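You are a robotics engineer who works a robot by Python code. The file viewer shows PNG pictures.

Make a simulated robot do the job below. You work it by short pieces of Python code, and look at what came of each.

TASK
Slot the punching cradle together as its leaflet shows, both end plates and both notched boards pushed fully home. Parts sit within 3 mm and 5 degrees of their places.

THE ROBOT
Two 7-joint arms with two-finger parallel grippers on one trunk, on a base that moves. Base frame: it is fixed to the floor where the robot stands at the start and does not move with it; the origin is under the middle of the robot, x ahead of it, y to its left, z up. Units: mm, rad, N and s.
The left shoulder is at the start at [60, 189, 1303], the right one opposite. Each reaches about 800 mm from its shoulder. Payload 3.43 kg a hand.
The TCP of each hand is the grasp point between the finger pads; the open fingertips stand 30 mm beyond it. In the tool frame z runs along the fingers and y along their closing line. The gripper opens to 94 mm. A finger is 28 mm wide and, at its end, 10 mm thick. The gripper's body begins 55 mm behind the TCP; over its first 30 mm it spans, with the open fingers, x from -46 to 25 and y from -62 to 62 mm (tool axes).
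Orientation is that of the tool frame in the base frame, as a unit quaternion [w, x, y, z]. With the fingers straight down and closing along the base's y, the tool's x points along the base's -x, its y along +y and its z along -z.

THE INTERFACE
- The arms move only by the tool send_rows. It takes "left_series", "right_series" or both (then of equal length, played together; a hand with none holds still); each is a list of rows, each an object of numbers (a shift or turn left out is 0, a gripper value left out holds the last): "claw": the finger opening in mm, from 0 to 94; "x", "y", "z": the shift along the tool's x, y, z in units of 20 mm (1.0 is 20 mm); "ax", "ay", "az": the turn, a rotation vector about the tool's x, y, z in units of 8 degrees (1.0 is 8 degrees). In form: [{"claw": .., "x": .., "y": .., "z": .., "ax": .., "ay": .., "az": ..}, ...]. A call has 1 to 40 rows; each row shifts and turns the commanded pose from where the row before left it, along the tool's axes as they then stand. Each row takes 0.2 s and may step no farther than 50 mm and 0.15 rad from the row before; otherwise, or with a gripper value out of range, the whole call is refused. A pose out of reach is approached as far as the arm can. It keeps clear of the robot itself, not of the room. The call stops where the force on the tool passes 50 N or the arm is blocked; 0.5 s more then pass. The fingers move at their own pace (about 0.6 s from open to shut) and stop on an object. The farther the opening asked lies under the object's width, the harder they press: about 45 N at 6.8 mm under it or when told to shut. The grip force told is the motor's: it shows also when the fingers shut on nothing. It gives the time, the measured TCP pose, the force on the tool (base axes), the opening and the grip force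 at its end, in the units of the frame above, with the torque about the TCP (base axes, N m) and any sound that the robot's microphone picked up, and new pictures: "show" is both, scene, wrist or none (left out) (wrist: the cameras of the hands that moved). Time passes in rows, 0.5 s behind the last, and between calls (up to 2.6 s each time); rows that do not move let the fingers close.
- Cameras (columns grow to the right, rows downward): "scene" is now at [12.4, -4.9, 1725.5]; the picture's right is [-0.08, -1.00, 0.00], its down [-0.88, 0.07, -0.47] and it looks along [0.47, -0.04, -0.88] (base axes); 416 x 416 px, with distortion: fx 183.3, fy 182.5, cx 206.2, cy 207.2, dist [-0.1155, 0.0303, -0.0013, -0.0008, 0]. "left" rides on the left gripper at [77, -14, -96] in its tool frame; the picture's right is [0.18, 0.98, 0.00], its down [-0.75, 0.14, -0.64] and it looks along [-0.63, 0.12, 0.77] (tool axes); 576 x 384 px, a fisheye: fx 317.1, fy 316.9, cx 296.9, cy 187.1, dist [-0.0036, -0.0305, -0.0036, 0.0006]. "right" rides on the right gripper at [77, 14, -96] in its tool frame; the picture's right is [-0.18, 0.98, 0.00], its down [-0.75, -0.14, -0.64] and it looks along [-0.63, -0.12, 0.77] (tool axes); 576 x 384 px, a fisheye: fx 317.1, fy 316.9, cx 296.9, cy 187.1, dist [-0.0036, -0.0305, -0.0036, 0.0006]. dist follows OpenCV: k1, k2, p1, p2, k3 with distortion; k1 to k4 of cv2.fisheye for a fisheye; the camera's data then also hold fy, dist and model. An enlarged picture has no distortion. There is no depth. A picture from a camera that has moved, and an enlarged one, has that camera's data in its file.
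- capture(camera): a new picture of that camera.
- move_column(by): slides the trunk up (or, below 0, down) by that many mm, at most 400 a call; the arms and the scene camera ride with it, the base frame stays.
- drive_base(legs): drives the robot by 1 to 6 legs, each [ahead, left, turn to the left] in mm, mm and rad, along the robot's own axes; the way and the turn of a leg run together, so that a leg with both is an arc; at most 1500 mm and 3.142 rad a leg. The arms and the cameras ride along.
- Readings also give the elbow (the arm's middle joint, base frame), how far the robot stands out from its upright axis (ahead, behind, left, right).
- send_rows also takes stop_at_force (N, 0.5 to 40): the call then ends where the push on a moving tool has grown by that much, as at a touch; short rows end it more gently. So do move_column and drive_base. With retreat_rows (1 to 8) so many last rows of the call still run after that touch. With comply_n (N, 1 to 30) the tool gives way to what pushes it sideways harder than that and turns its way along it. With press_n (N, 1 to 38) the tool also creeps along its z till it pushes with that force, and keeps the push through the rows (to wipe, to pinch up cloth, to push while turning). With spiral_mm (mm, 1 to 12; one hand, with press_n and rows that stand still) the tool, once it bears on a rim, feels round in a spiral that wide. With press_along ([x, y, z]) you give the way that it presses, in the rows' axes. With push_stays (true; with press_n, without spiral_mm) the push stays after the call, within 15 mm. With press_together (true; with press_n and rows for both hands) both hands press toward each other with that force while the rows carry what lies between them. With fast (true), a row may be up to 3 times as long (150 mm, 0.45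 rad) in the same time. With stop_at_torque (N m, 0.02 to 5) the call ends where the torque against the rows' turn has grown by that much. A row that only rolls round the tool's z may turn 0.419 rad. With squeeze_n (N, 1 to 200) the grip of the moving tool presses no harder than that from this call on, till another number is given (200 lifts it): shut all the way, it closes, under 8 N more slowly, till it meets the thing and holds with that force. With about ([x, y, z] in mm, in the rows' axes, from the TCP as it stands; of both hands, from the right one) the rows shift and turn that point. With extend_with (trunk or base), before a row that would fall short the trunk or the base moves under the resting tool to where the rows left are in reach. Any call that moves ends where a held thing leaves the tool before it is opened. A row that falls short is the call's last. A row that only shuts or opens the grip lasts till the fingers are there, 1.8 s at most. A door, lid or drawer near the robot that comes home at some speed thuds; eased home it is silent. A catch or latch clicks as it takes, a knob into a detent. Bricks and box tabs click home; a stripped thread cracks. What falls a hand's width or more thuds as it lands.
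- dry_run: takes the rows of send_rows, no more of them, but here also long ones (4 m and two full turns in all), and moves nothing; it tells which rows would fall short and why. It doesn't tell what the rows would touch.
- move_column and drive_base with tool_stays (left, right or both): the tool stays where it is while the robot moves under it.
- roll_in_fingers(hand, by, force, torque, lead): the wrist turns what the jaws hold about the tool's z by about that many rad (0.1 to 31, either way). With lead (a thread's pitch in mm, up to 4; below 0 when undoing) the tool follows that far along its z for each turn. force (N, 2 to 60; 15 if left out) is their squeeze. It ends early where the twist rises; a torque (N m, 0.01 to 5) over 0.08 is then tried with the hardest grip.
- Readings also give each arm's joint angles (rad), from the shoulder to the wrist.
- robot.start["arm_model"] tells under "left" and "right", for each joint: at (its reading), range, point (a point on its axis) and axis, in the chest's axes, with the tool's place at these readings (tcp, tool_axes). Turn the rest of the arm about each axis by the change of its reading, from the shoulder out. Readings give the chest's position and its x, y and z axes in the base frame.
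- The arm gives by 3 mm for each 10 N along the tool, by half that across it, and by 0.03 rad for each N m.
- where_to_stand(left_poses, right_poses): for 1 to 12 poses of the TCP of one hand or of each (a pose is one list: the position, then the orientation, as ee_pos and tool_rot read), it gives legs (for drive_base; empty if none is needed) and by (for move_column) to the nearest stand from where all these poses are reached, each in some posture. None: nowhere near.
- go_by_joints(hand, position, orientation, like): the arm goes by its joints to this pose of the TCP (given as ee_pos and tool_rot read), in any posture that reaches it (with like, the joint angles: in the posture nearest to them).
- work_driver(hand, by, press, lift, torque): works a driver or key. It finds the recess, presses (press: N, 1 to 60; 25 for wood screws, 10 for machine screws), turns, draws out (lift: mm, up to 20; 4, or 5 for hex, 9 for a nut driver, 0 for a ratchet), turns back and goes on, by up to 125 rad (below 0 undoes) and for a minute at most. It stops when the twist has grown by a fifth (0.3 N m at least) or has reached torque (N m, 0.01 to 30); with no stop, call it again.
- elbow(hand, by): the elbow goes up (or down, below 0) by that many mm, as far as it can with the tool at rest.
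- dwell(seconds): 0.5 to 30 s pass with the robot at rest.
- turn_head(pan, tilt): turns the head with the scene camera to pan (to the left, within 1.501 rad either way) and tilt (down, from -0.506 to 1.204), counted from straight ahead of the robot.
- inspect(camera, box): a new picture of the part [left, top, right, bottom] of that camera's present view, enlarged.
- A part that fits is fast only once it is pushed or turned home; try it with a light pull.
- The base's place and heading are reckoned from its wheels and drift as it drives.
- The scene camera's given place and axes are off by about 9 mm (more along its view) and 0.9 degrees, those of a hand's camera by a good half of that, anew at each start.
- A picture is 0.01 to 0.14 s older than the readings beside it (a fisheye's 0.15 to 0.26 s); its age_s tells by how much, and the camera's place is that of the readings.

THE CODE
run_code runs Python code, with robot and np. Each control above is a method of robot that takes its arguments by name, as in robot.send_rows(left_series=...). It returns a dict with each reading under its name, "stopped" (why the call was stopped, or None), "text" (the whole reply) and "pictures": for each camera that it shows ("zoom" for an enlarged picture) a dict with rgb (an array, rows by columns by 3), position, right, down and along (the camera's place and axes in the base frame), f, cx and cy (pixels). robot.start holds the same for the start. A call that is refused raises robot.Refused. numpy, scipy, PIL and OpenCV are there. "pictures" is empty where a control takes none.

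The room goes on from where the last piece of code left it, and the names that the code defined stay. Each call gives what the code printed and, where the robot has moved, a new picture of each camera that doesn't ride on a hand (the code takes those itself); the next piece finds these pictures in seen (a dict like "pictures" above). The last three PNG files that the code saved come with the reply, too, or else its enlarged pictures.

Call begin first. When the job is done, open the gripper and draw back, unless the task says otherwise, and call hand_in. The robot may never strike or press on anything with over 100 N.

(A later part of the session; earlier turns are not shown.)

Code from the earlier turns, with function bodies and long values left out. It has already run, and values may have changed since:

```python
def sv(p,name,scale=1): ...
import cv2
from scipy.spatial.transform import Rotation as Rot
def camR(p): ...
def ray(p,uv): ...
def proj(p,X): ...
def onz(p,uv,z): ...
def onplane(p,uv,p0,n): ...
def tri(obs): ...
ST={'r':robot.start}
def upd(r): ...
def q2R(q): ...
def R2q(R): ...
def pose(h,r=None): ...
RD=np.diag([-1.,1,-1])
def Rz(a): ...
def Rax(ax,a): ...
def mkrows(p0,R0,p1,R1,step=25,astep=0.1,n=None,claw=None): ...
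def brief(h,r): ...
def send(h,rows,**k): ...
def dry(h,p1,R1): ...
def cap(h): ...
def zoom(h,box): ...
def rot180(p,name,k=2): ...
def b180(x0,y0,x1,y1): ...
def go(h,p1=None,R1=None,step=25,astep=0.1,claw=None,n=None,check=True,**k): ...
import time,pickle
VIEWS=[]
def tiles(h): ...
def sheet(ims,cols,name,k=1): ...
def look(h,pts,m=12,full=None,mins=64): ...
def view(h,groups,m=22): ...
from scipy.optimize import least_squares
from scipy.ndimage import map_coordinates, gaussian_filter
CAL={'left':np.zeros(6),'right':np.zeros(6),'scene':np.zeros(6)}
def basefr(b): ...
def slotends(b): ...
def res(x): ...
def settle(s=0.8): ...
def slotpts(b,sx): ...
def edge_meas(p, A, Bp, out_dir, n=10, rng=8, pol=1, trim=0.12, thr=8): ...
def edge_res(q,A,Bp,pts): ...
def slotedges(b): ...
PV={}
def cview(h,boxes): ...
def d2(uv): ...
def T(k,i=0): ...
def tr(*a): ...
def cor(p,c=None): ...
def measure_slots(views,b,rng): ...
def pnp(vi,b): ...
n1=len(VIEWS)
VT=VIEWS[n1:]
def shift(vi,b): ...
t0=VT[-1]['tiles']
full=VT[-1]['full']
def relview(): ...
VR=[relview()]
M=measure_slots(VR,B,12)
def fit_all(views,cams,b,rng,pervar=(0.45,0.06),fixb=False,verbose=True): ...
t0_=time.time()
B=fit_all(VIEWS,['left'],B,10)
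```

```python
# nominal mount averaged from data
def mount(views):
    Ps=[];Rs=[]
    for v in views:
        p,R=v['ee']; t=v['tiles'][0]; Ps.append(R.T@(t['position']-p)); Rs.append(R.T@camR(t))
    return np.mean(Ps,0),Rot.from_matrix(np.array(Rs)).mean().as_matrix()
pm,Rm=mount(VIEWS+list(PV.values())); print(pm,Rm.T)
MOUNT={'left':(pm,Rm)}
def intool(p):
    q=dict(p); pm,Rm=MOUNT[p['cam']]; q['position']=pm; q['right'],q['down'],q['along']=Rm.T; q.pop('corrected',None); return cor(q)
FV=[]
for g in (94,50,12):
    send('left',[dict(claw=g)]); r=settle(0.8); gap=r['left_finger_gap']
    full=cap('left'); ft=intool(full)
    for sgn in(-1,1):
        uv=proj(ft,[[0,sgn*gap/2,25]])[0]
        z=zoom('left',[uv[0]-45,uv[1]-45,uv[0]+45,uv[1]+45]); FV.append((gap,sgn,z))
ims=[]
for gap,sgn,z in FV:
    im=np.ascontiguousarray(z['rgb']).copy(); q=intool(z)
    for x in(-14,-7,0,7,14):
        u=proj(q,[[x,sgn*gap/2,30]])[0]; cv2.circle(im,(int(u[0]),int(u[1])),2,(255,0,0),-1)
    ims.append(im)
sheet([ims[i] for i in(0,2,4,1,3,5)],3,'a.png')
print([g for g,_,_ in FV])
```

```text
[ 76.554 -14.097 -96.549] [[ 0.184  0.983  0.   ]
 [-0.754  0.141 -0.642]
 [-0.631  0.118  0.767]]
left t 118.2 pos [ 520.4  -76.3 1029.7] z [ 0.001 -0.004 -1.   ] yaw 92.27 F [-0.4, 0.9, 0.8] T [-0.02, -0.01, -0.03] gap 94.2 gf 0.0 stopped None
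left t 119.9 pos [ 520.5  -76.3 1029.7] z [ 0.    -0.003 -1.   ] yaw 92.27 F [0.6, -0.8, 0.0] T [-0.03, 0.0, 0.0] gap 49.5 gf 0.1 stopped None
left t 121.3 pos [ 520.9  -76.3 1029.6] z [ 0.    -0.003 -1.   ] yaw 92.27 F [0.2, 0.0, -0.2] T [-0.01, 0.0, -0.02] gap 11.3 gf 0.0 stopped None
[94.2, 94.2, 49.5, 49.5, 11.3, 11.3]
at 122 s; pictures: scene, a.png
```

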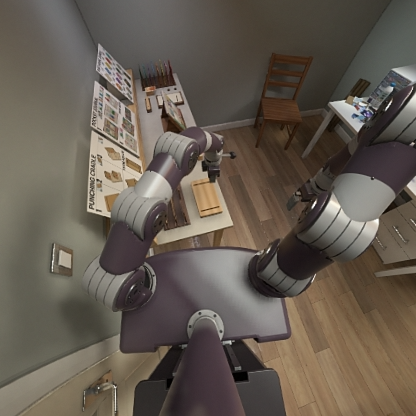

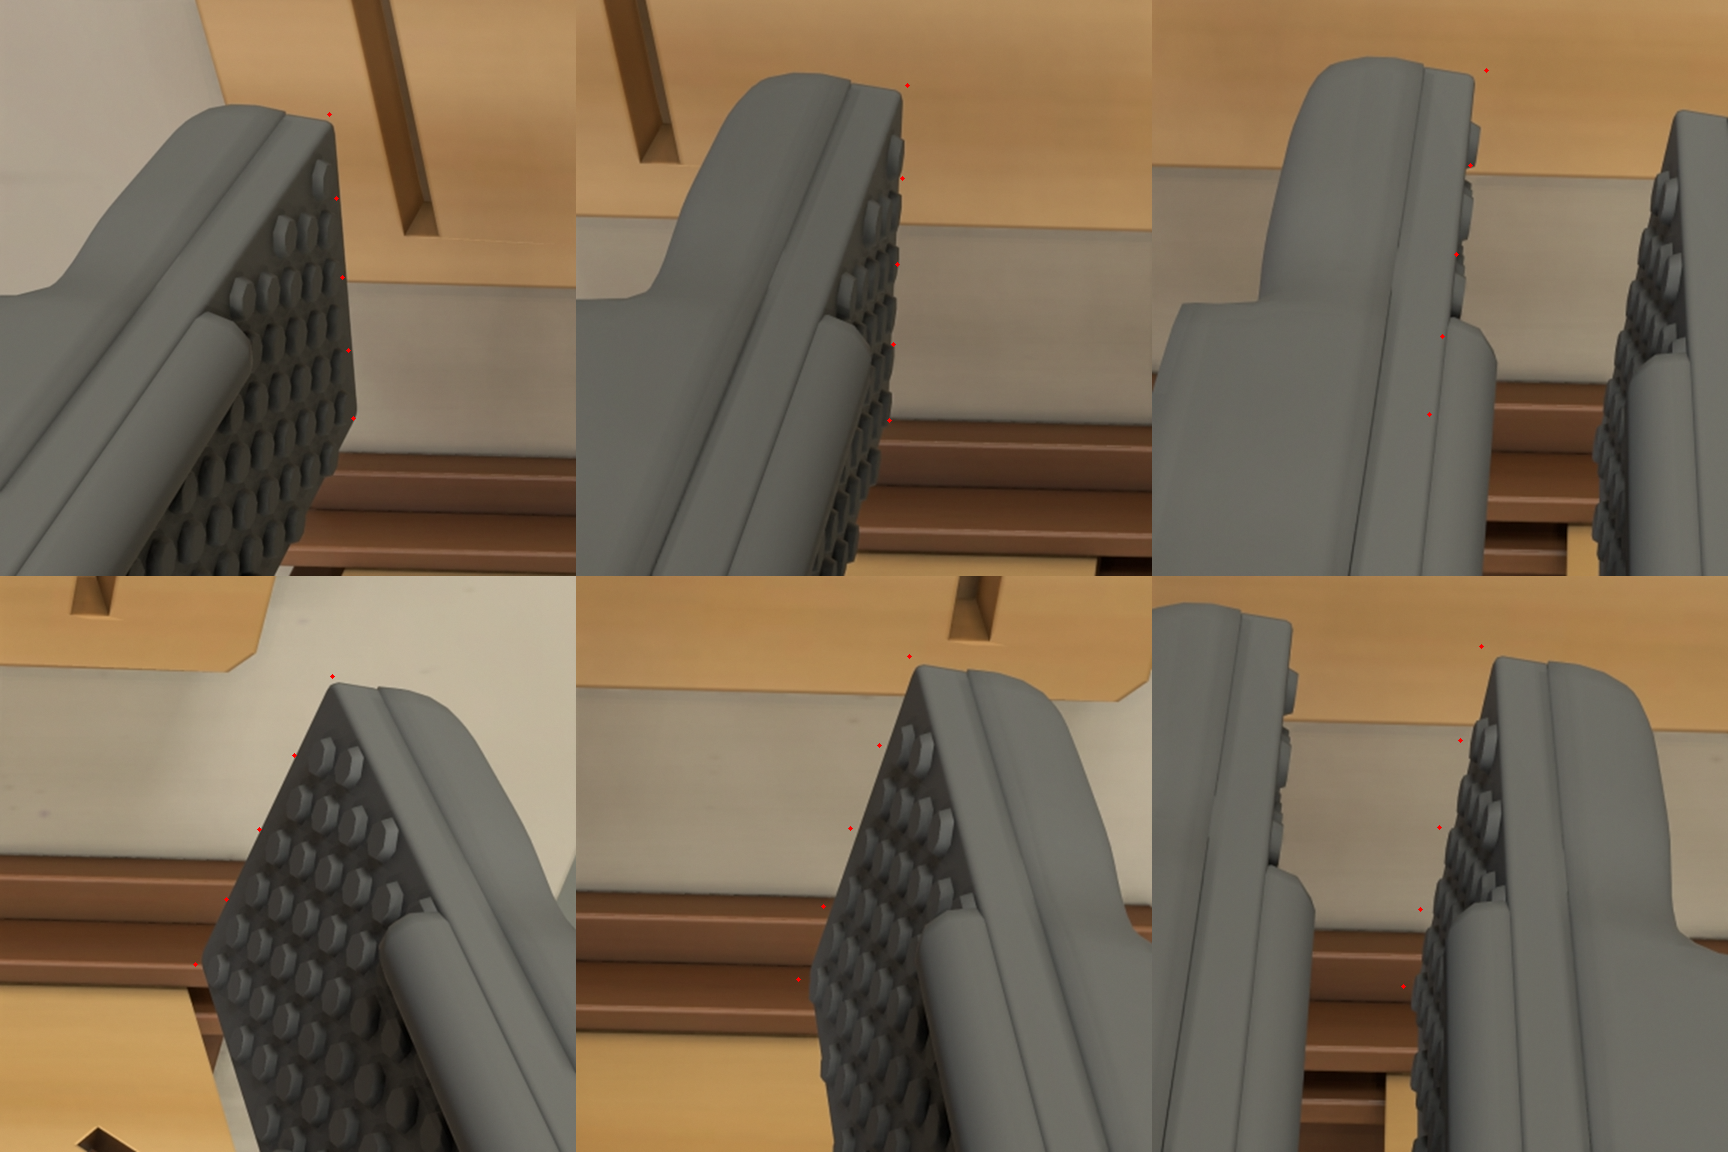

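```python
go('left',[420,100,1120],Rz(45)@RD,claw=94)
go('left',[320,230,1130],Rz(0)@RD)
go('right',[420,-200,1080],Rz(0)@RD)
n3=len(VIEWS); out=[]
for pos,R in [([450,-50,1030],Rz(20)@RD),([420,-60,1020],Rax([0,1,0],-20)@Rz(15)@RD),([500,-80,1030],Rz(65)@RD),([520,-75,1020],Rz(110)@RD),([440,-70,1020],Rax([0,1,0],-25)@Rz(110)@RD),([530,-140,1000],Rax([1,0,0],25)@Rax([0,1,0],-15)@Rz(110)@RD)]:
    try:
        go('right',pos,R)
    except RuntimeError as e:
        print(e); continue
    settle()
    v=view('right',[slotpts(B,1),slotpts(B,-1)]); out+= [t['rgb'] for t in v['tiles']]
ims=[]
for v in VIEWS[n3:]:
    for t in v['tiles']:
        im=np.ascontiguousarray(t['rgb']).copy()
        for sx in(1,-1): cv2.polylines(im,[np.int32(proj(cor(t),slotpts(B,sx)))],True,(0,0,255),1)
        ims.append(im)
sheet(ims,4,'a.png',0.6)
```

```text
left t 124.4 pos [ 420.3  101.6 1119. ] z [ 0.004 -0.    -1.   ] yaw 44.56 F [-0.2, 0.6, 0.0] T [0.01, -0.02, -0.01] gap 93.7 gf 0.0 stopped None
left t 126.5 pos [ 318.2  231.8 1131.5] z [-0.004 -0.002 -1.   ] yaw -0.11 F [-0.1, 0.6, -0.6] T [0.0, -0.01, 0.01] gap 93.7 gf 0.1 stopped None
right t 129.7 pos [ 422.2 -201.8 1078. ] z [-0.006 -0.002 -1.   ] yaw -0.0 F [-0.5, 0.2, 0.3] T [0.0, 0.02, 0.0] gap 93.8 gf 0.1 stopped None
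right t 131.6 pos [ 448.4  -49.6 1031.4] z [-0.002  0.002 -1.   ] yaw 19.92 F [-0.4, -0.6, 0.1] T [0.01, 0.04, 0.0] gap 93.8 gf 0.0 stopped None
right t 134.2 pos [ 420.6  -59.5 1020.8] z [ 0.345  0.005 -0.939] yaw 16.2 F [-1.0, -0.1, 0.1] T [0.01, 0.0, 0.02] gap 93.8 gf 0.1 stopped None
right t 138.2 pos [ 500.4  -81.4 1027.9] z [-0.002 -0.001 -1.   ] yaw 64.84 F [-0.2, 0.2, 0.6] T [0.01, 0.01, 0.0] gap 93.8 gf 0.0 stopped None
right t 141.0 pos [ 520.1  -72.8 1021.2] z [ 0.005 -0.006 -1.   ] yaw 109.95 F [1.1, -0.3, 0.4] T [0.01, 0.03, -0.01] gap 93.8 gf 0.0 stopped None
right t 143.5 pos [ 439.3  -69.5 1020.3] z [ 0.424  0.003 -0.906] yaw 108.29 F [0.5, 0.6, 1.0] T [0.02, -0.03, 0.02] gap 93.8 gf 0.0 stopped None
right t 145.8 pos [ 527.6 -141.9 1000.1] z [ 0.259  0.406 -0.876] yaw 110.41 F [-0.2, 0.9, -0.3] T [0.02, -0.05, 0.03] gap 93.8 gf 0.1 stopped None
at 147 s; pictures: scene, a.png
```

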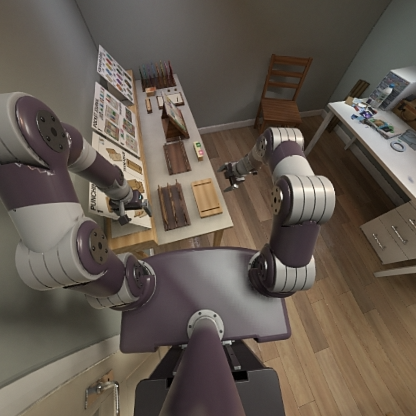

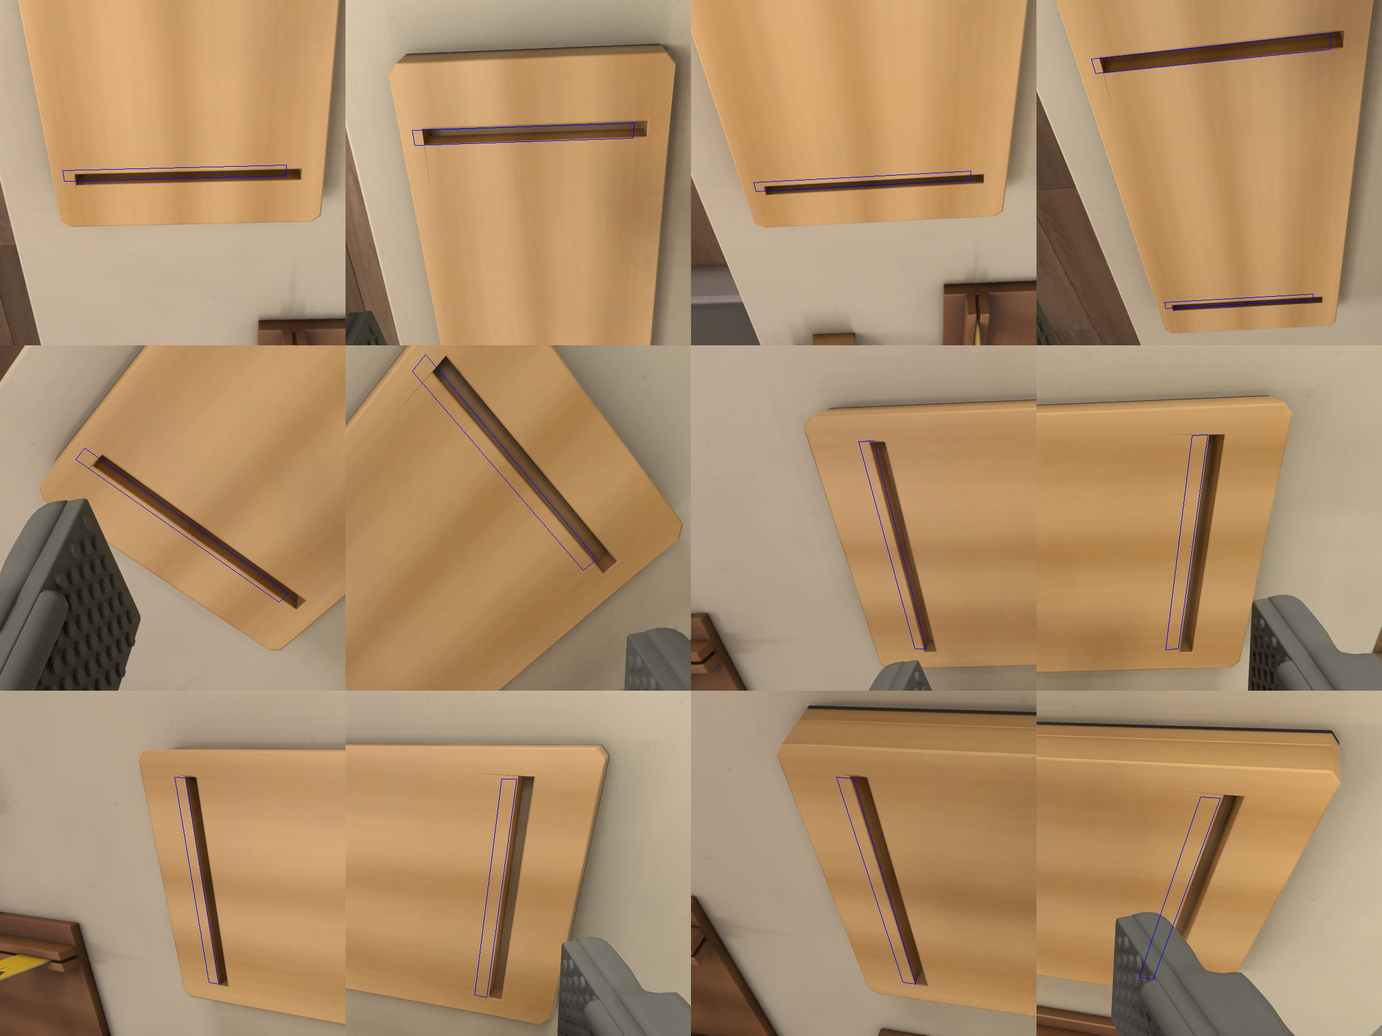

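```python
man=[]
for vi,ti,k,x,y in [(0,0,'FR',76,180),(0,0,'FL',300,174),(0,1,'NR',424,137),(0,1,'NL',646,128),(1,0,'FR',766,191),(1,0,'FL',983,178),(1,1,'NR',1103,65),(1,1,'NL',1342,39),(2,0,'FR',98,461),(2,0,'FL',301,605),(3,0,'FR',877,442),(3,0,'FL',930,651),(3,1,'NR',1216,435),(3,1,'NL',1186,651),(5,0,'FR',858,777),(5,0,'FL',921,985),(5,1,'NR',1233,796)]:
    man.append((n3+vi,ti,k,(x/0.6)%576,(y/0.6)%576))
sol=least_squares(lambda x:res(np.r_[x,B[:6]]),np.zeros(6)); print(sol.x,np.abs(sol.fun).max()); CAL['right']=sol.x
out=[]
for pos,R in [([500,-70,1030],Rz(30)@RD),([500,-30,1030],Rz(-35)@RD),([520,-20,1020],Rz(-70)@RD),([440,-30,1020],Rax([0,1,0],-25)@Rz(-70)@RD),([520,-70,1050],Rax([1,0,0],15)@Rz(-70)@RD),([540,-40,1020],Rz(-130)@RD)]:
    try:
        go('right',pos,R)
    except RuntimeError as e:
        print(e); continue
    settle()
    v=view('right',[slotpts(B,1),slotpts(B,-1)])
VRt=VIEWS[n3:]
B=fit_all(VIEWS[6:],['left','right'],B,10)
MOUNT['right']=mount(VRt); print(MOUNT)
```

```text
[-5.551 -0.248  3.618  0.243 -0.137  0.34 ] 7.808876777999757
right hand would fall short: row 11, 12, 13, 14, 15 (row 11: joint 5 at its end (1 is at the shoulder); short by 5.0 mm and 0.087 rad; another posture of the arm reaches the last pose; with extend_with the robot looks for a place from which the rows are in reach)
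right hand would fall short: row 15, 16, 17, 18, 19, 20, 21, 22, 23, 24, 25 (row 15: joint 5 at its end (1 is at the shoulder); short by 4.0 mm and 0.07 rad; another posture of the arm reaches the last pose; with extend_with the robot looks for a place from which the rows are in reach)
right t 153.2 pos [ 520.4  -19.7 1021.1] z [ 0.    -0.003 -1.   ] yaw -69.64 F [0.4, 1.2, 0.5] T [-0.01, 0.0, 0.0] gap 93.8 gf 0.1 stopped None
right t 156.3 pos [ 437.6  -29.7 1021.2] z [ 0.426  0.002 -0.905] yaw -71.89 F [0.8, 0.5, 0.7] T [0.0, 0.01, -0.01] gap 93.8 gf 0.0 stopped None
right t 160.3 pos [ 522.2  -70.6 1049.8] z [-0.003  0.261 -0.965] yaw -69.4 F [0.0, 0.1, 0.3] T [-0.01, 0.0, 0.04] gap 93.8 gf 0.0 stopped None
right t 163.7 pos [ 539.8  -38.  1019. ] z [-0.001  0.002 -1.   ] yaw -130.35 F [1.0, -0.6, 1.2] T [-0.02, 0.01, -0.01] gap 93.8 gf 0.0 stopped None
base [529.714 -47.771 843.238  10.876  84.418  51.2     3.283] sd [0.157 0.115 0.518 0.07  0.359 0.218 0.014]
{'left': array([ 4.881, -7.225, 13.022, -0.205, -0.075,  0.101]), 'right': array([-3.287, -1.445,  3.488,  0.165, -0.517,  0.15 ])} sd [0.225 0.405 1.089 0.024 0.052 0.056 0.252 0.449 1.114 0.029 0.056 0.056] med px 0.0997893785496008
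per-view rms [0.469 0.48  0.659 0.055 0.051 0.045]
{'left': (array([ 76.554, -14.097, -96.549]), array([[ 0.184, -0.754, -0.631],
       [ 0.983,  0.141,  0.118],
       [ 0.   , -0.642,  0.767]])), 'right': (array([ 76.495,  14.399, -95.792]), array([[-0.184, -0.754, -0.631],
       [ 0.983, -0.141, -0.118],
       [ 0.   , -0.642,  0.767]]))}
at 164 s; pictures: scene, 340_zoom.png, 345_zoom.png, 346_zoom.png
```

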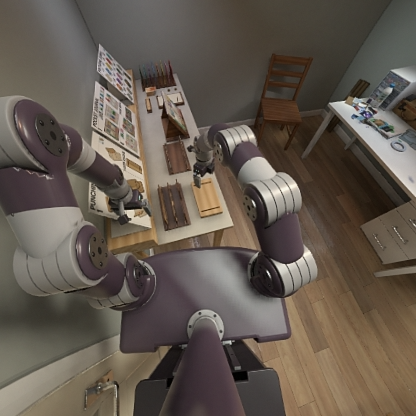

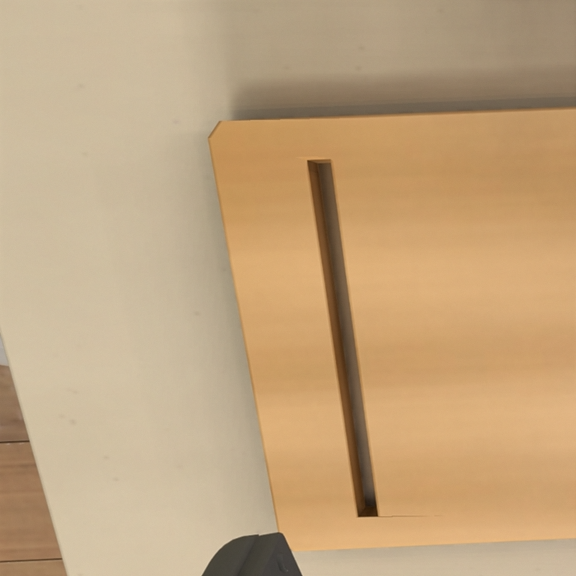

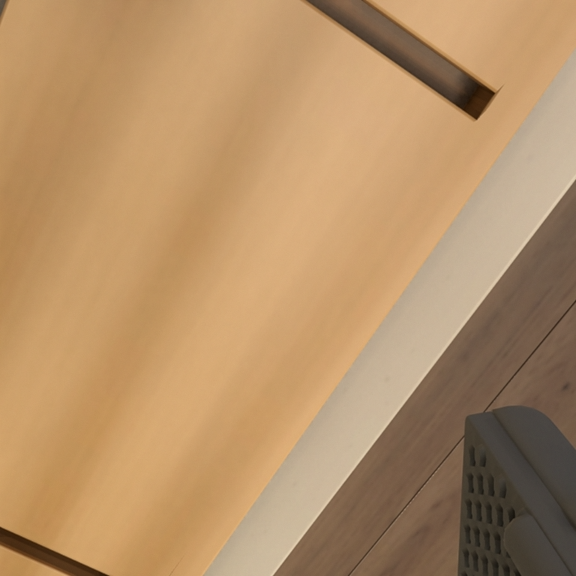

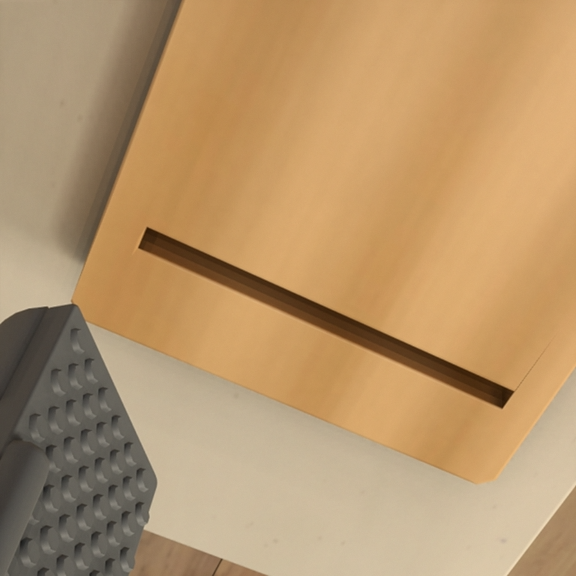

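```python
print(ST['r']['right_joint angles'])
MOUNT['left']=(np.array([76.55,-14.25,-96.25]),MOUNT['left'][1]); MOUNT['right']=(np.array([76.55,14.25,-96.25]),MOUNT['right'][1])
go('right',[500,-30,1030],Rz(-40)@RD,astep=0.14)
go('right',[470,0,1020],Rz(40)@RD,astep=0.14)
print(ST['r']['right_joint angles'])
FR=[]
for g in (94,30):
    send('right',[dict(claw=g)]); r=settle(0.8); gap=r['right_finger_gap']
    full=cap('right'); ft=intool(full)
    for sgn in(-1,1):
        uv=proj(ft,[[0,sgn*gap/2,25]])[0]
        z=zoom('right',[uv[0]-45,uv[1]-45,uv[0]+45,uv[1]+45]); FR.append((gap,sgn,z))
def fshow(F,name):
    ims=[]
    for gap,sgn,z in F:
        im=np.ascontiguousarray(z['rgb']).copy(); q=intool(z)
        for x in(-14,-7,0,7,14):
            u=proj(q,[[x,sgn*gap/2,30]])[0]; cv2.circle(im,(int(u[0]),int(u[1])),2,(255,0,0),-1)
        ims.append(im)
    sheet(ims,2,name)
fshow(FR,'a.png'); fshow(FV[:4],'b.png')
```

```text
[-0.302, 0.927, 0.461, 0.995, 0.003, 0.757, 2.573]
right t 167.3 pos [ 499.7  -31.4 1029.5] z [-0.001 -0.004 -1.   ] yaw -39.77 F [1.2, -1.3, 0.4] T [0.01, 0.0, -0.01] gap 93.8 gf 0.0 stopped None
right t 170.2 pos [ 470.1    0.4 1020.8] z [-0.002 -0.001 -1.   ] yaw 39.62 F [-0.3, -0.6, -0.4] T [0.02, 0.01, 0.0] gap 93.8 gf 0.0 stopped None
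[-0.433, 0.733, 0.586, 1.222, -0.002, 0.602, -0.26]
right t 170.5 pos [ 470.1    0.2 1020.8] z [-0.002 -0.001 -1.   ] yaw 39.62 F [1.2, 0.2, 0.4] T [0.02, 0.01, 0.01] gap 93.8 gf 0.0 stopped None
right t 172.1 pos [ 470.9   -0.6 1021.4] z [-0.002  0.006 -1.   ] yaw 39.73 F [0.0, 1.3, 0.4] T [-0.02, -0.04, 0.04] gap 30.1 gf 0.0 stopped None
at 173 s; pictures: scene, a.png, b.png
```

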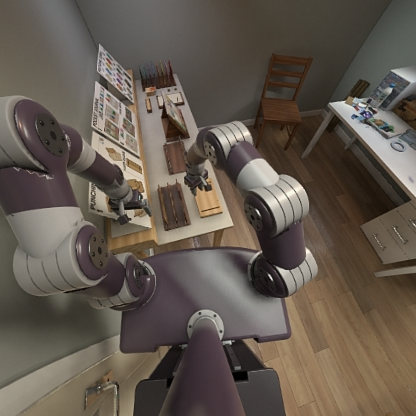

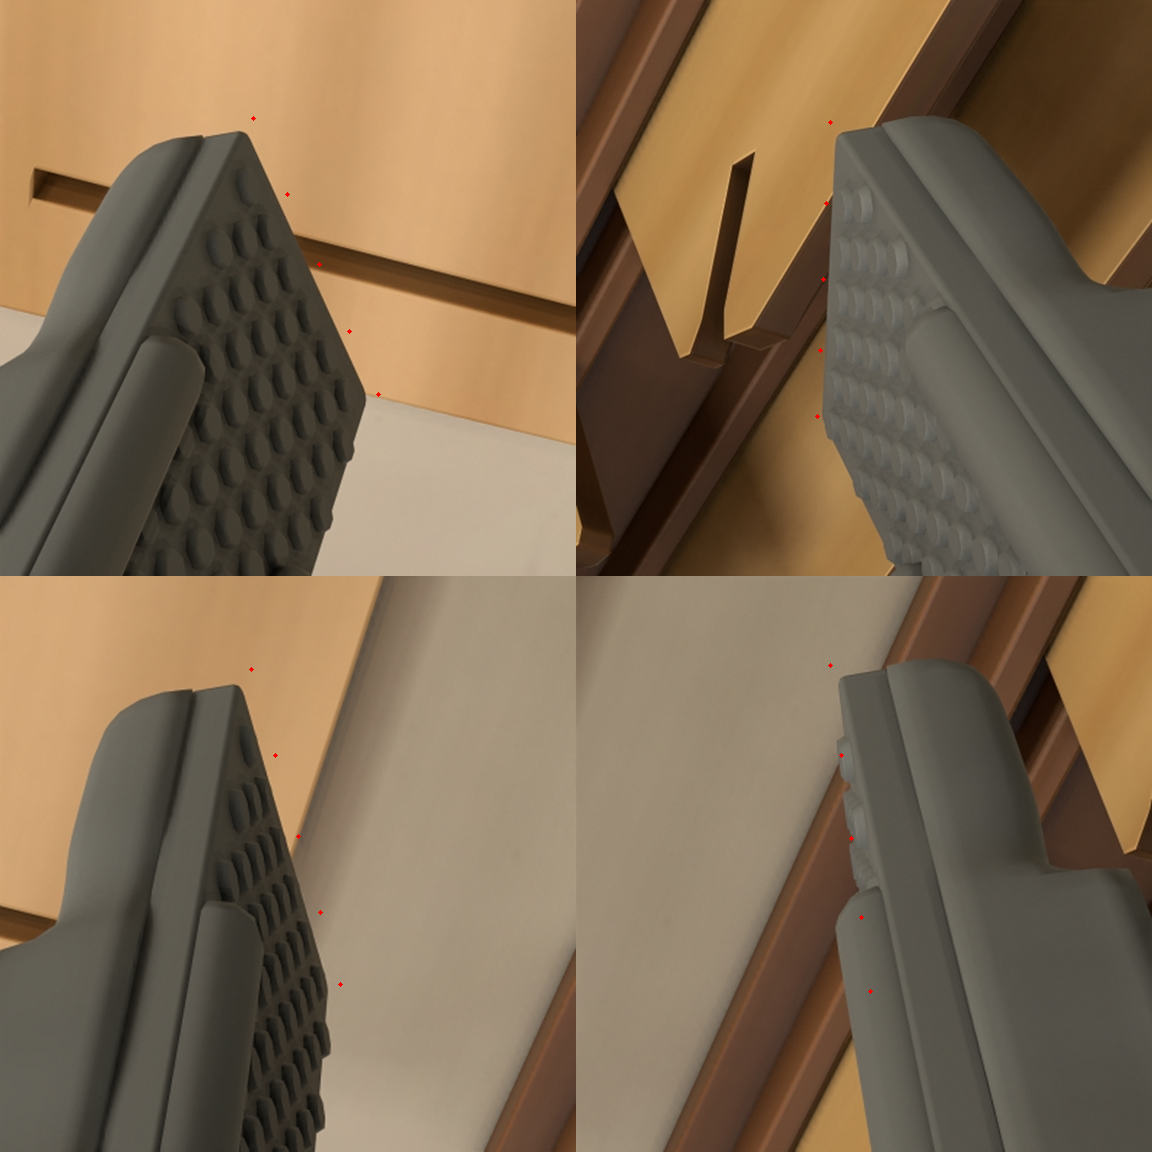

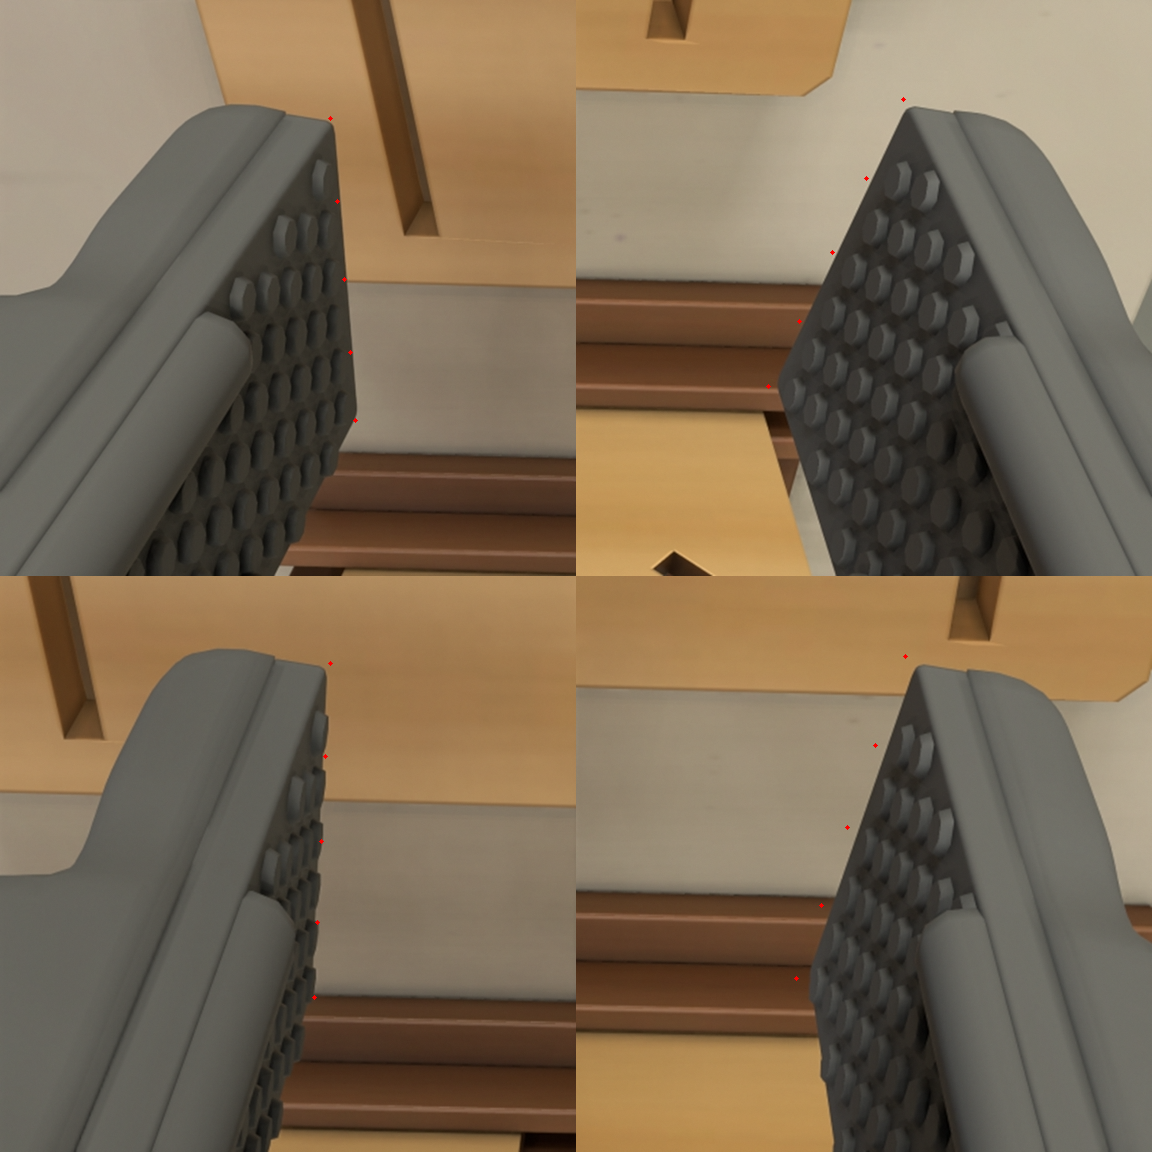

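```python
o,RB=basefr(B)
def W(x): return o+np.array(x,float)@RB.T
def Bf(X): return (np.array(X,float)-o)@RB
pl_n=W([[-122,136,10],[-16,136,10],[-122,136,72],[-16,136,72]]); pl_f=W([[15,136,10],[119,136,10],[15,136,72],[119,136,72]])
def refine(v,b=None,rng=10,verbose=True):
    # tie a view to the base slots: returns corrected tiles
    b=B if b is None else b
    E=slotedges(b); dx=np.zeros(6); pv=np.repeat((0.5,0.06),3)
    for it,rg in enumerate((rng,4)):
        vv=dict(tiles=[cor(t,CAL[t['cam']]+dx) for t in v['tiles']])
        M=measure_slots([vv],b,rg); idx={id(t):i for i,t in enumerate(vv['tiles'])}
        def f(x):
            Q=[cor(t,CAL[t['cam']]+x*pv) for t in v['tiles']]
            e=np.concatenate([edge_res(Q[idx[id(t)]],E[ei][0],E[ei][1],pts)/0.4 for _,t,ei,pts in M])
            return np.r_[np.sign(e)*np.sqrt(2*(np.sqrt(1+e*e)-1)),x]
        s=least_squares(f,dx/pv); dx=s.x*pv
    if verbose: print('refine',dx,'n',len(s.fun)-6,'med',np.median(np.abs(s.fun[:-6]))*0.4)
    v['dx']=dx; v['Q']=[cor(t,CAL[t['cam']]+dx) for t in v['tiles']]; return v['Q']
def view2(h,groups,m=15):
    p=cap(h); T=[look(h,g,m,cor(p)) for g in groups]
    return dict(cam=h,full=p,tiles=T,ee=pose(h))
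RV=[]
for pos,yaw in [([480,-50,1020],125),([540,-40,1020],95)]:
    go('right',pos,Rz(yaw)@RD,claw=94); settle()
    v=view2('right',[pl_n,pl_f,slotpts(B,1),slotpts(B,-1)]); refine(v); RV.append(v)
sheet([t['rgb'][::-1,::-1] for v in RV for t in v['tiles']],4,'a.png',0.7)
```

```text
right t 176.3 pos [ 480.8  -49.7 1018.8] z [-0.001 -0.002 -1.   ] yaw 125.13 F [-0.3, -0.2, -0.4] T [-0.01, 0.03, 0.0] gap 93.8 gf 0.1 stopped None
refine [ 0.338 -0.585 -0.848  0.06   0.003  0.009] n 51 med 0.06770015040798148
right t 178.7 pos [ 540.5  -40.8 1021. ] z [-0.003 -0.    -1.   ] yaw 95.35 F [-0.4, 0.2, 0.2] T [0.0, 0.01, 0.01] gap 93.8 gf 0.0 stopped None
refine [ 0.071 -0.214 -0.267  0.05   0.009  0.021] n 50 med 0.05989606340016326
at 180 s; pictures: scene, a.png
```

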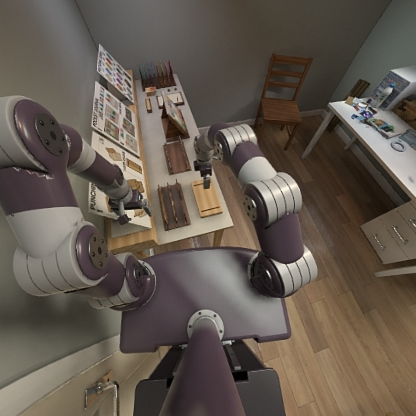

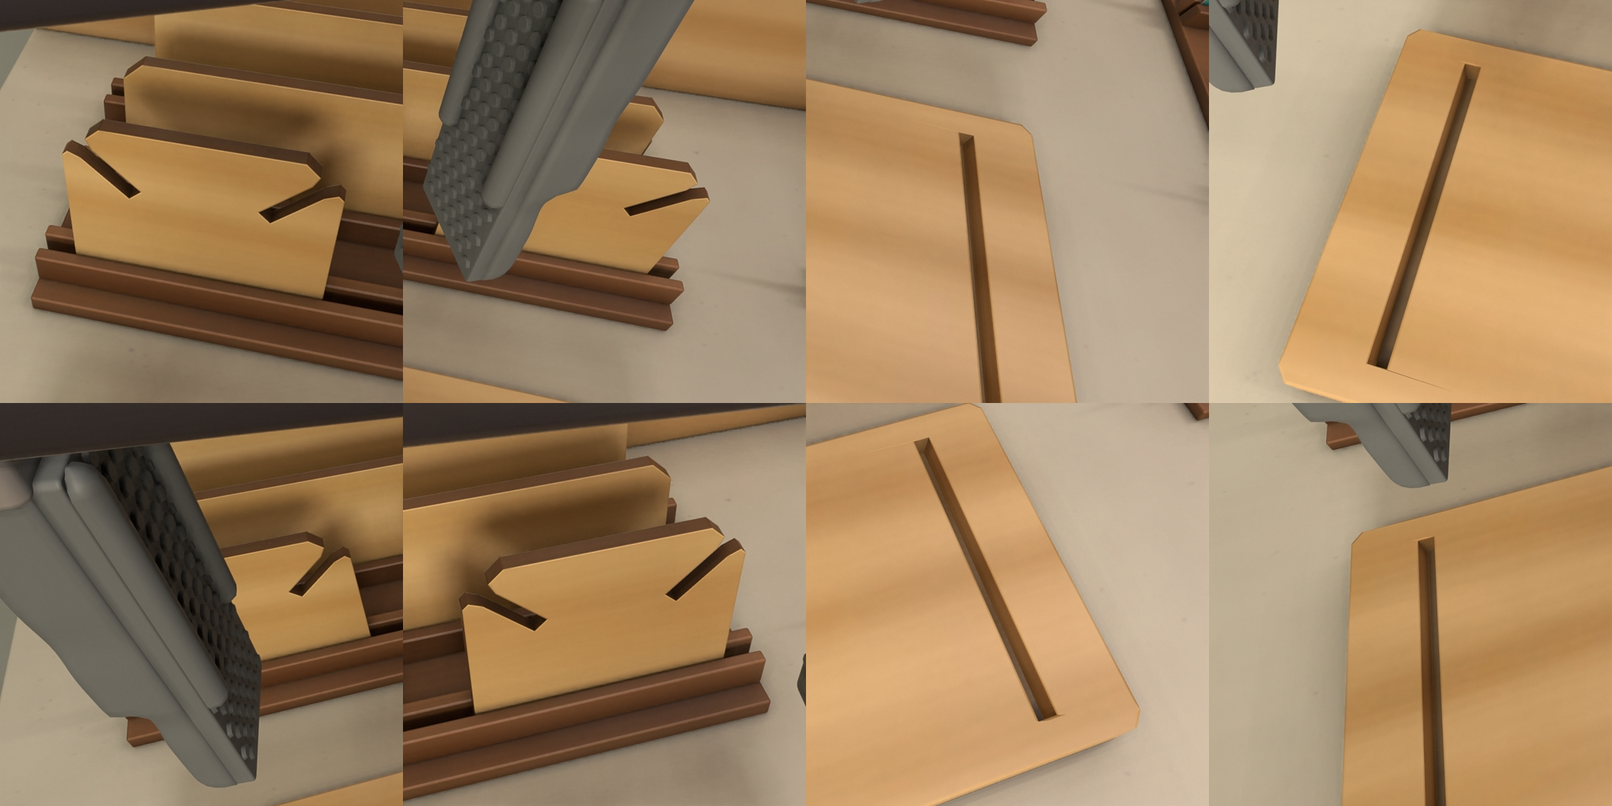

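```python
def robust(e): return np.sign(e)*np.sqrt(2*np.log1p(e*e/2))
def fit_model(views,edgef,x0,sig0,rngs=(12,5,3),pervar=(0.5,0.06),slots=True,verbose=True,thr=6):
    # edgef(x,campos)-> list of (A,B,dir_to_bright,n,pol); views: dicts with tiles (+ optional dx)
    x0=np.array(x0,float); sig0=np.array(sig0,float); x=x0.copy(); nx=len(x); pv=np.repeat(pervar,3)
    D=np.array([v.get('dx',np.zeros(6))/pv for v in views]); SE=slotedges(B) if slots else []
    for rg in rngs:
        M=[]
        for vi,v in enumerate(views):
            for ti,t in enumerate(v['tiles']):
                if 'g' not in t: t['g']=gaussian_filter(np.asarray(t['rgb'],float)@[0.5,0.4,0.1],0.7)
                q=cor(t,CAL[t['cam']]+D[vi]*pv)
                E=edgef(x,q['position'])+[(a,b,d,n,1) for a,b,d,n in SE]
                for ei,(a,b,d,n,pol) in enumerate(E):
                    if n==0: continue
                    if ((np.array([a,b])-q['position'])@q['along']).min()<20: continue
                    pts=edge_meas(q,a,b,d,n,rg,pol,trim=0.2 if n<=4 else 0.06,thr=thr)
                    if len(pts):
                        if 'mask' in t: pts=pts[t['mask'][np.int32(pts[:,1]),np.int32(pts[:,0])]]
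                    if len(pts)>=1: M.append((vi,ti,ei,pts))
        def f(y,raw=False):
            Q={};EE={};out=[]
            for vi,ti,ei,pts in M:
                if (vi,ti) not in Q:
                    t=views[vi]['tiles'][ti]; Q[vi,ti]=cor(t,CAL[t['cam']]+y[nx+6*vi:][:6]*pv)
                if vi not in EE: EE[vi]=edgef(y[:nx],Q[vi,ti]['position'])+SE
                out.append(edge_res(Q[vi,ti],EE[vi][ei][0],EE[vi][ei][1],pts))
            e=np.concatenate(out)
            if raw: return e
            return np.r_[robust(e/max(0.4,rg/8)),(y[:nx]-x0)/sig0,y[nx:]]
        s=least_squares(f,np.r_[x,D.ravel()],x_scale='jac',max_nfev=20); x=s.x[:nx]; D=s.x[nx:].reshape(-1,6)
    sd=np.sqrt(np.diag(np.linalg.inv(s.jac.T@s.jac)))[:nx]
    for v,d in zip(views,D): v['dx']=d*pv; v['Q']=[cor(t,CAL[t['cam']]+v['dx']) for t in v['tiles']]
    e=f(s.x,True)
    if verbose: print('x',x,'\nsd',sd,'n',len(e),'med',round(np.median(np.abs(e)),3),'inl',round((np.abs(e)<1).mean(),2))
    return x
def overlay(q,edges,flip=True,k=1,col=(0,0,255)):
    im=cv2.resize(np.ascontiguousarray(q['rgb']),None,fx=k,fy=k,interpolation=cv2.INTER_CUBIC)
    for e in edges:
        if ((np.array([e[0],e[1]])-q['position'])@q['along']).min()<20: continue
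        u=(proj(q,[e[0],e[1]])+0.5)*k-0.5
        if np.abs(u).max()<1e4: cv2.line(im,tuple(int(c) for c in np.round(u[0]*16)),tuple(int(c) for c in np.round(u[1]*16)),col,1,cv2.LINE_AA,4)
    return im[::-1,::-1] if flip else im
# plate frame: origin top-edge middle (mid plane); axes u (width), w (normal), v (up). shape: hw,ut,va,theta,sw,sb,t,H
def plate_edges(o_,R_,sh,cam,vlow=-55,bottom=False,both=False):
    hw,ut,va,th,sw,sb,t,H=sh; E=[]
    sg=np.sign((cam-o_)@R_[:,1]); w=sg*t/2
    def pt(u,v,w=w): return o_+R_@np.array([u,w,v])
    def dr(u,v): return R_@np.array([u,0,v])
    E.append((pt(-ut,0),pt(ut,0),dr(0,-1),10,1))
    for s_ in(-1,1):
        E.append((pt(s_*hw,-17),pt(s_*hw,vlow),dr(-s_,0),8,1))
        a=np.array([s_*np.cos(np.radians(th)),np.sin(np.radians(th))]); n=np.array([-s_*a[1],abs(a[0])]); c=np.array([0,-va])
        for k in(-1,1): E.append((pt(*(c+a*sb+k*sw*n)),pt(*(c+a*(sb+20)+k*sw*n)),dr(*(k*n)),6,1))
        E.append((pt(*(c+a*sb-sw*n)),pt(*(c+a*sb+sw*n)),dr(*(-a)),3,1))
    if bottom: E.append((pt(-hw+4,-H),pt(hw-4,-H),dr(0,1),10,0))
    return E
def rackpose(u,w,z,yaw,lean): return W([u,w,z]),RB@Rz(yaw)@Rax([1,0,0],lean)
def two_plates(x,cam):
    sh=np.r_[x[10:16],6,80]
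    return plate_edges(*rackpose(*x[:5]),sh,cam)+plate_edges(*rackpose(*x[5:10]),sh,cam)
for k in PV: print(k)
def tr(*a): return tri([(T(k),d2(uv)) for k,uv in a])
print(Bf(tr(('n1',(275,433)),('n2',(181,340)))[0]),Bf(tr(('n1',(921,445)),('n2',(608,720)))[0]),Bf(tr(('f1',(318,437)),('f2',(322,455)))[0]),Bf(tr(('f1',(962,450)),('f2',(611,125)))[0]))
PVs=[PV[k] for k in('n1','f1','n2','f2')]
xp=fit_model(RV+PVs,two_plates,[-68.5,139.5,71,0,0,67,139,71,0,0,50,35.6,53,45,3.2,33.7],[3,3,3,2,2]*2+[2,.2,3,2,1,3],rngs=(14,8,4))
sheet([overlay(q,two_plates(xp,q['position'])) for q in [RV[0]['Q'][0],RV[1]['Q'][1]]+[v['Q'][0] for v in PVs]],3,'a.png')
print([v['dx'] for v in RV+PVs])
```

```text
n1
f1
f2
n2
[-105.198  138.34    67.765] [-32.365 139.051  66.94 ] [ 31.7   136.553  70.338] [102.606 136.042  70.774]
x [-67.393 139.052  69.88    0.008  -0.044  67.596 139.136  69.597  -0.065  -0.056  50.6    35.6    53.846  44.982   3.213  34.062] 
sd [0.075 0.267 0.268 0.05  0.129 0.112 0.219 0.225 0.044 0.131 0.066 0.2   0.206 0.152 0.015 0.122] n 470 med 0.08 inl 1.0
[array([ 0.327, -0.621, -0.868,  0.05 ,  0.004,  0.01 ]), array([ 0.248, -0.241, -0.273,  0.046, -0.017, -0.003]), array([-1.361, -0.418, -1.041,  0.046, -0.109, -0.007]), array([-0.12 , -0.586, -1.158,  0.06 , -0.051,  0.002]), array([ 0.72 , -0.594,  0.746,  0.018,  0.009,  0.038]), array([-0.057, -0.835, -1.043,  0.05 , -0.033,  0.007])]
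at 180 s; pictures: a.png
```

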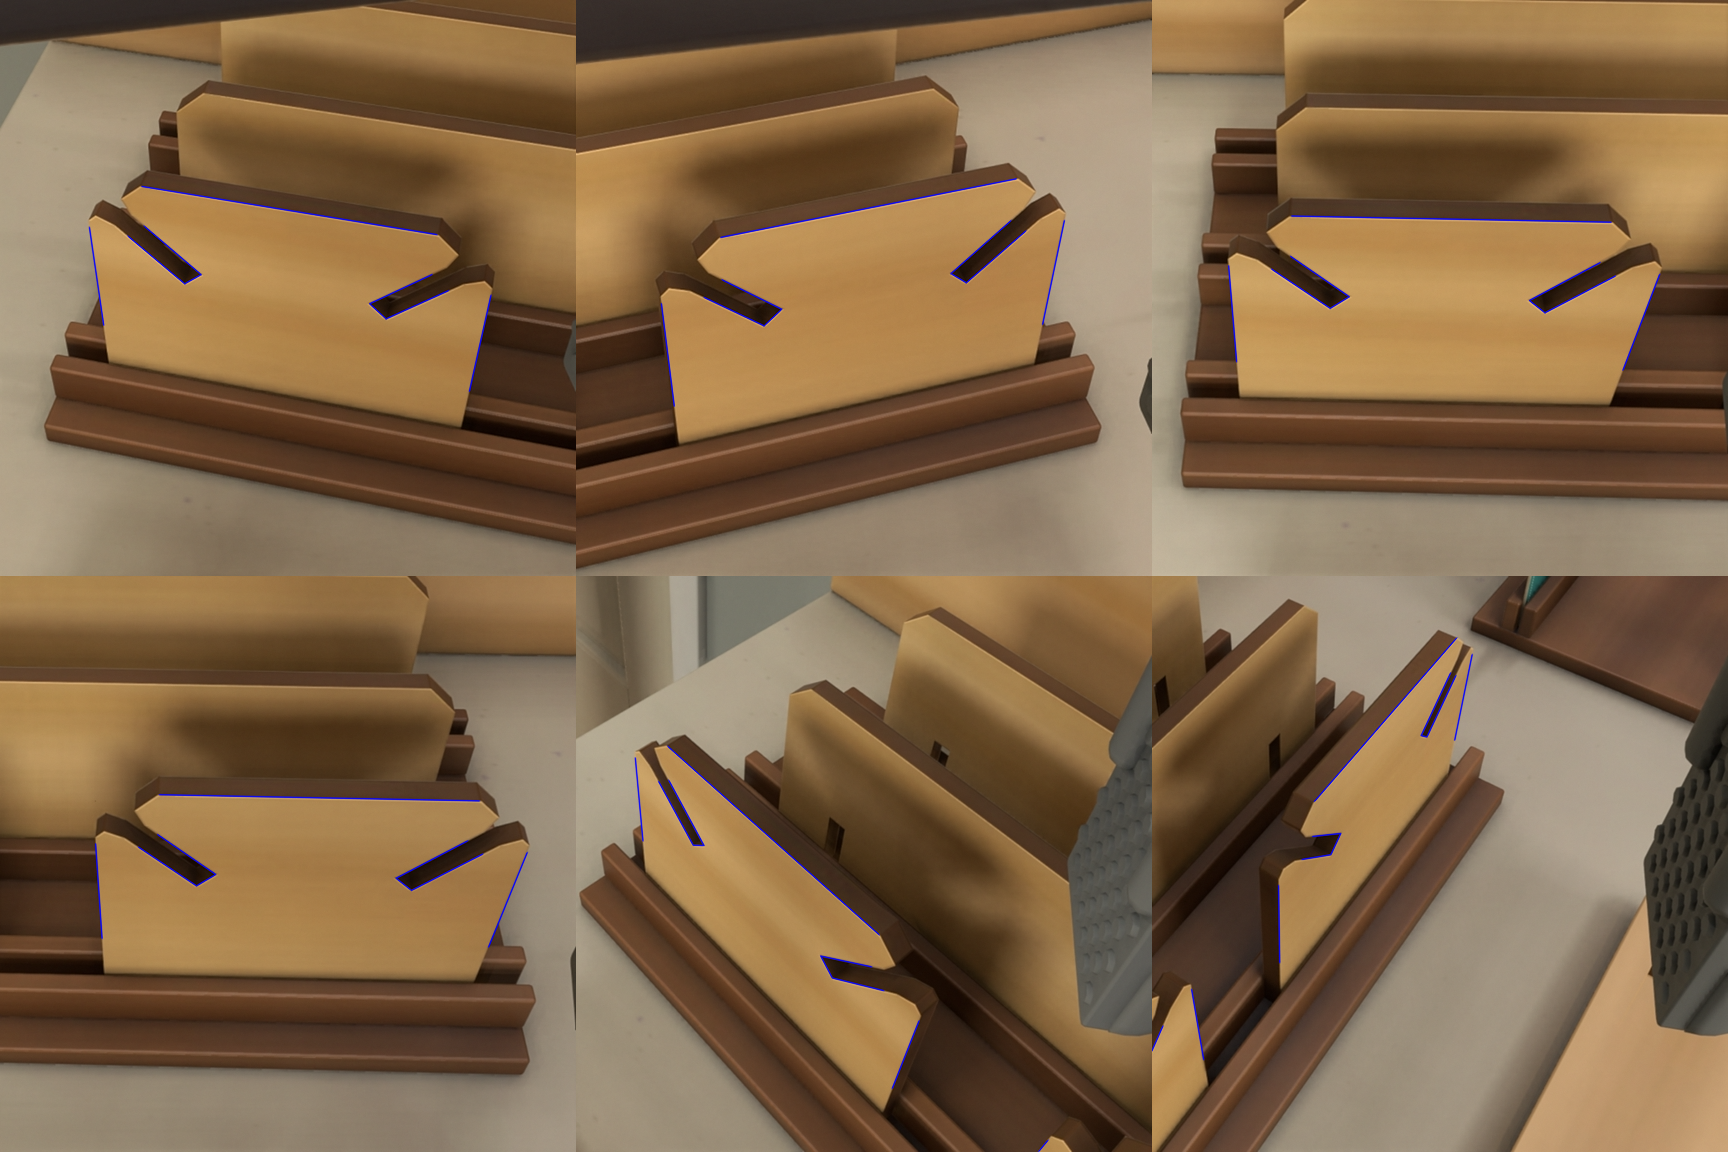

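```python
SH=np.r_[xp[10:16],6,84]
def toolpose(Q):
    m=intool(dict(cam=Q['cam'],f=1)); R=camR(Q)@camR(m).T
    return np.array(Q['position'])-R@m['position'],R
def bpose(h):
    p=cap(h); pc,Rc=toolpose(cor(p)); pe,Re=p['ee']
    return 0.6*pc+0.4*pe, Rot.from_matrix([Rc,Re]).mean([0.8,0.2]).as_matrix()
def gov(h,cur,p1,R1,step=25,astep=0.1,claw=None,n=None,**k):
    rows=mkrows(cur[0],cur[1],p1,R1,step,astep,n,claw)
    t=robot.dry_run(**{h+'_series':rows})['text']
    if 'every row is in reach' not in t: raise RuntimeError(t)
    return send(h,rows,**k)
def err(cur,p1,R1):
    d=R1.T@(cur[0]-p1); a=np.degrees(Rot.from_matrix(R1.T@cur[1]).as_rotvec()); print('  off (tool axes) mm',d,'deg',a); return d,a
RG=RB@RD
pg1=W([-67.4,139.1,69.75-8])
go('right',W([-67.4,100,170]),RG,astep=0.13,claw=34)
gov('right',bpose('right'),pg1+[0,0,55],RG); settle()
v=view2('right',[pl_n,W([[15,139,40],[119,139,40],[15,139,72],[119,139,72]]),slotpts(B,-1),slotpts(B,1)])
sheet([t['rgb'] for t in v['tiles']],2,'a.png'); sv(v['full'],'b.png',2)
```

```text
right t 182.5 pos [ 442.    39.8 1012.2] z [ 0.002 -0.004 -1.   ] yaw 10.44 F [0.7, -0.1, -0.2] T [0.03, 0.0, -0.01] gap 34.3 gf 0.2 stopped None
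right t 183.5 pos [439.3  76.4 958.3] z [-0.002 -0.002 -1.   ] yaw 10.67 F [0.1, 0.0, 0.0] T [0.01, -0.04, -0.03] gap 34.3 gf 0.0 stopped None
at 184 s; pictures: scene, a.png, b.png
```

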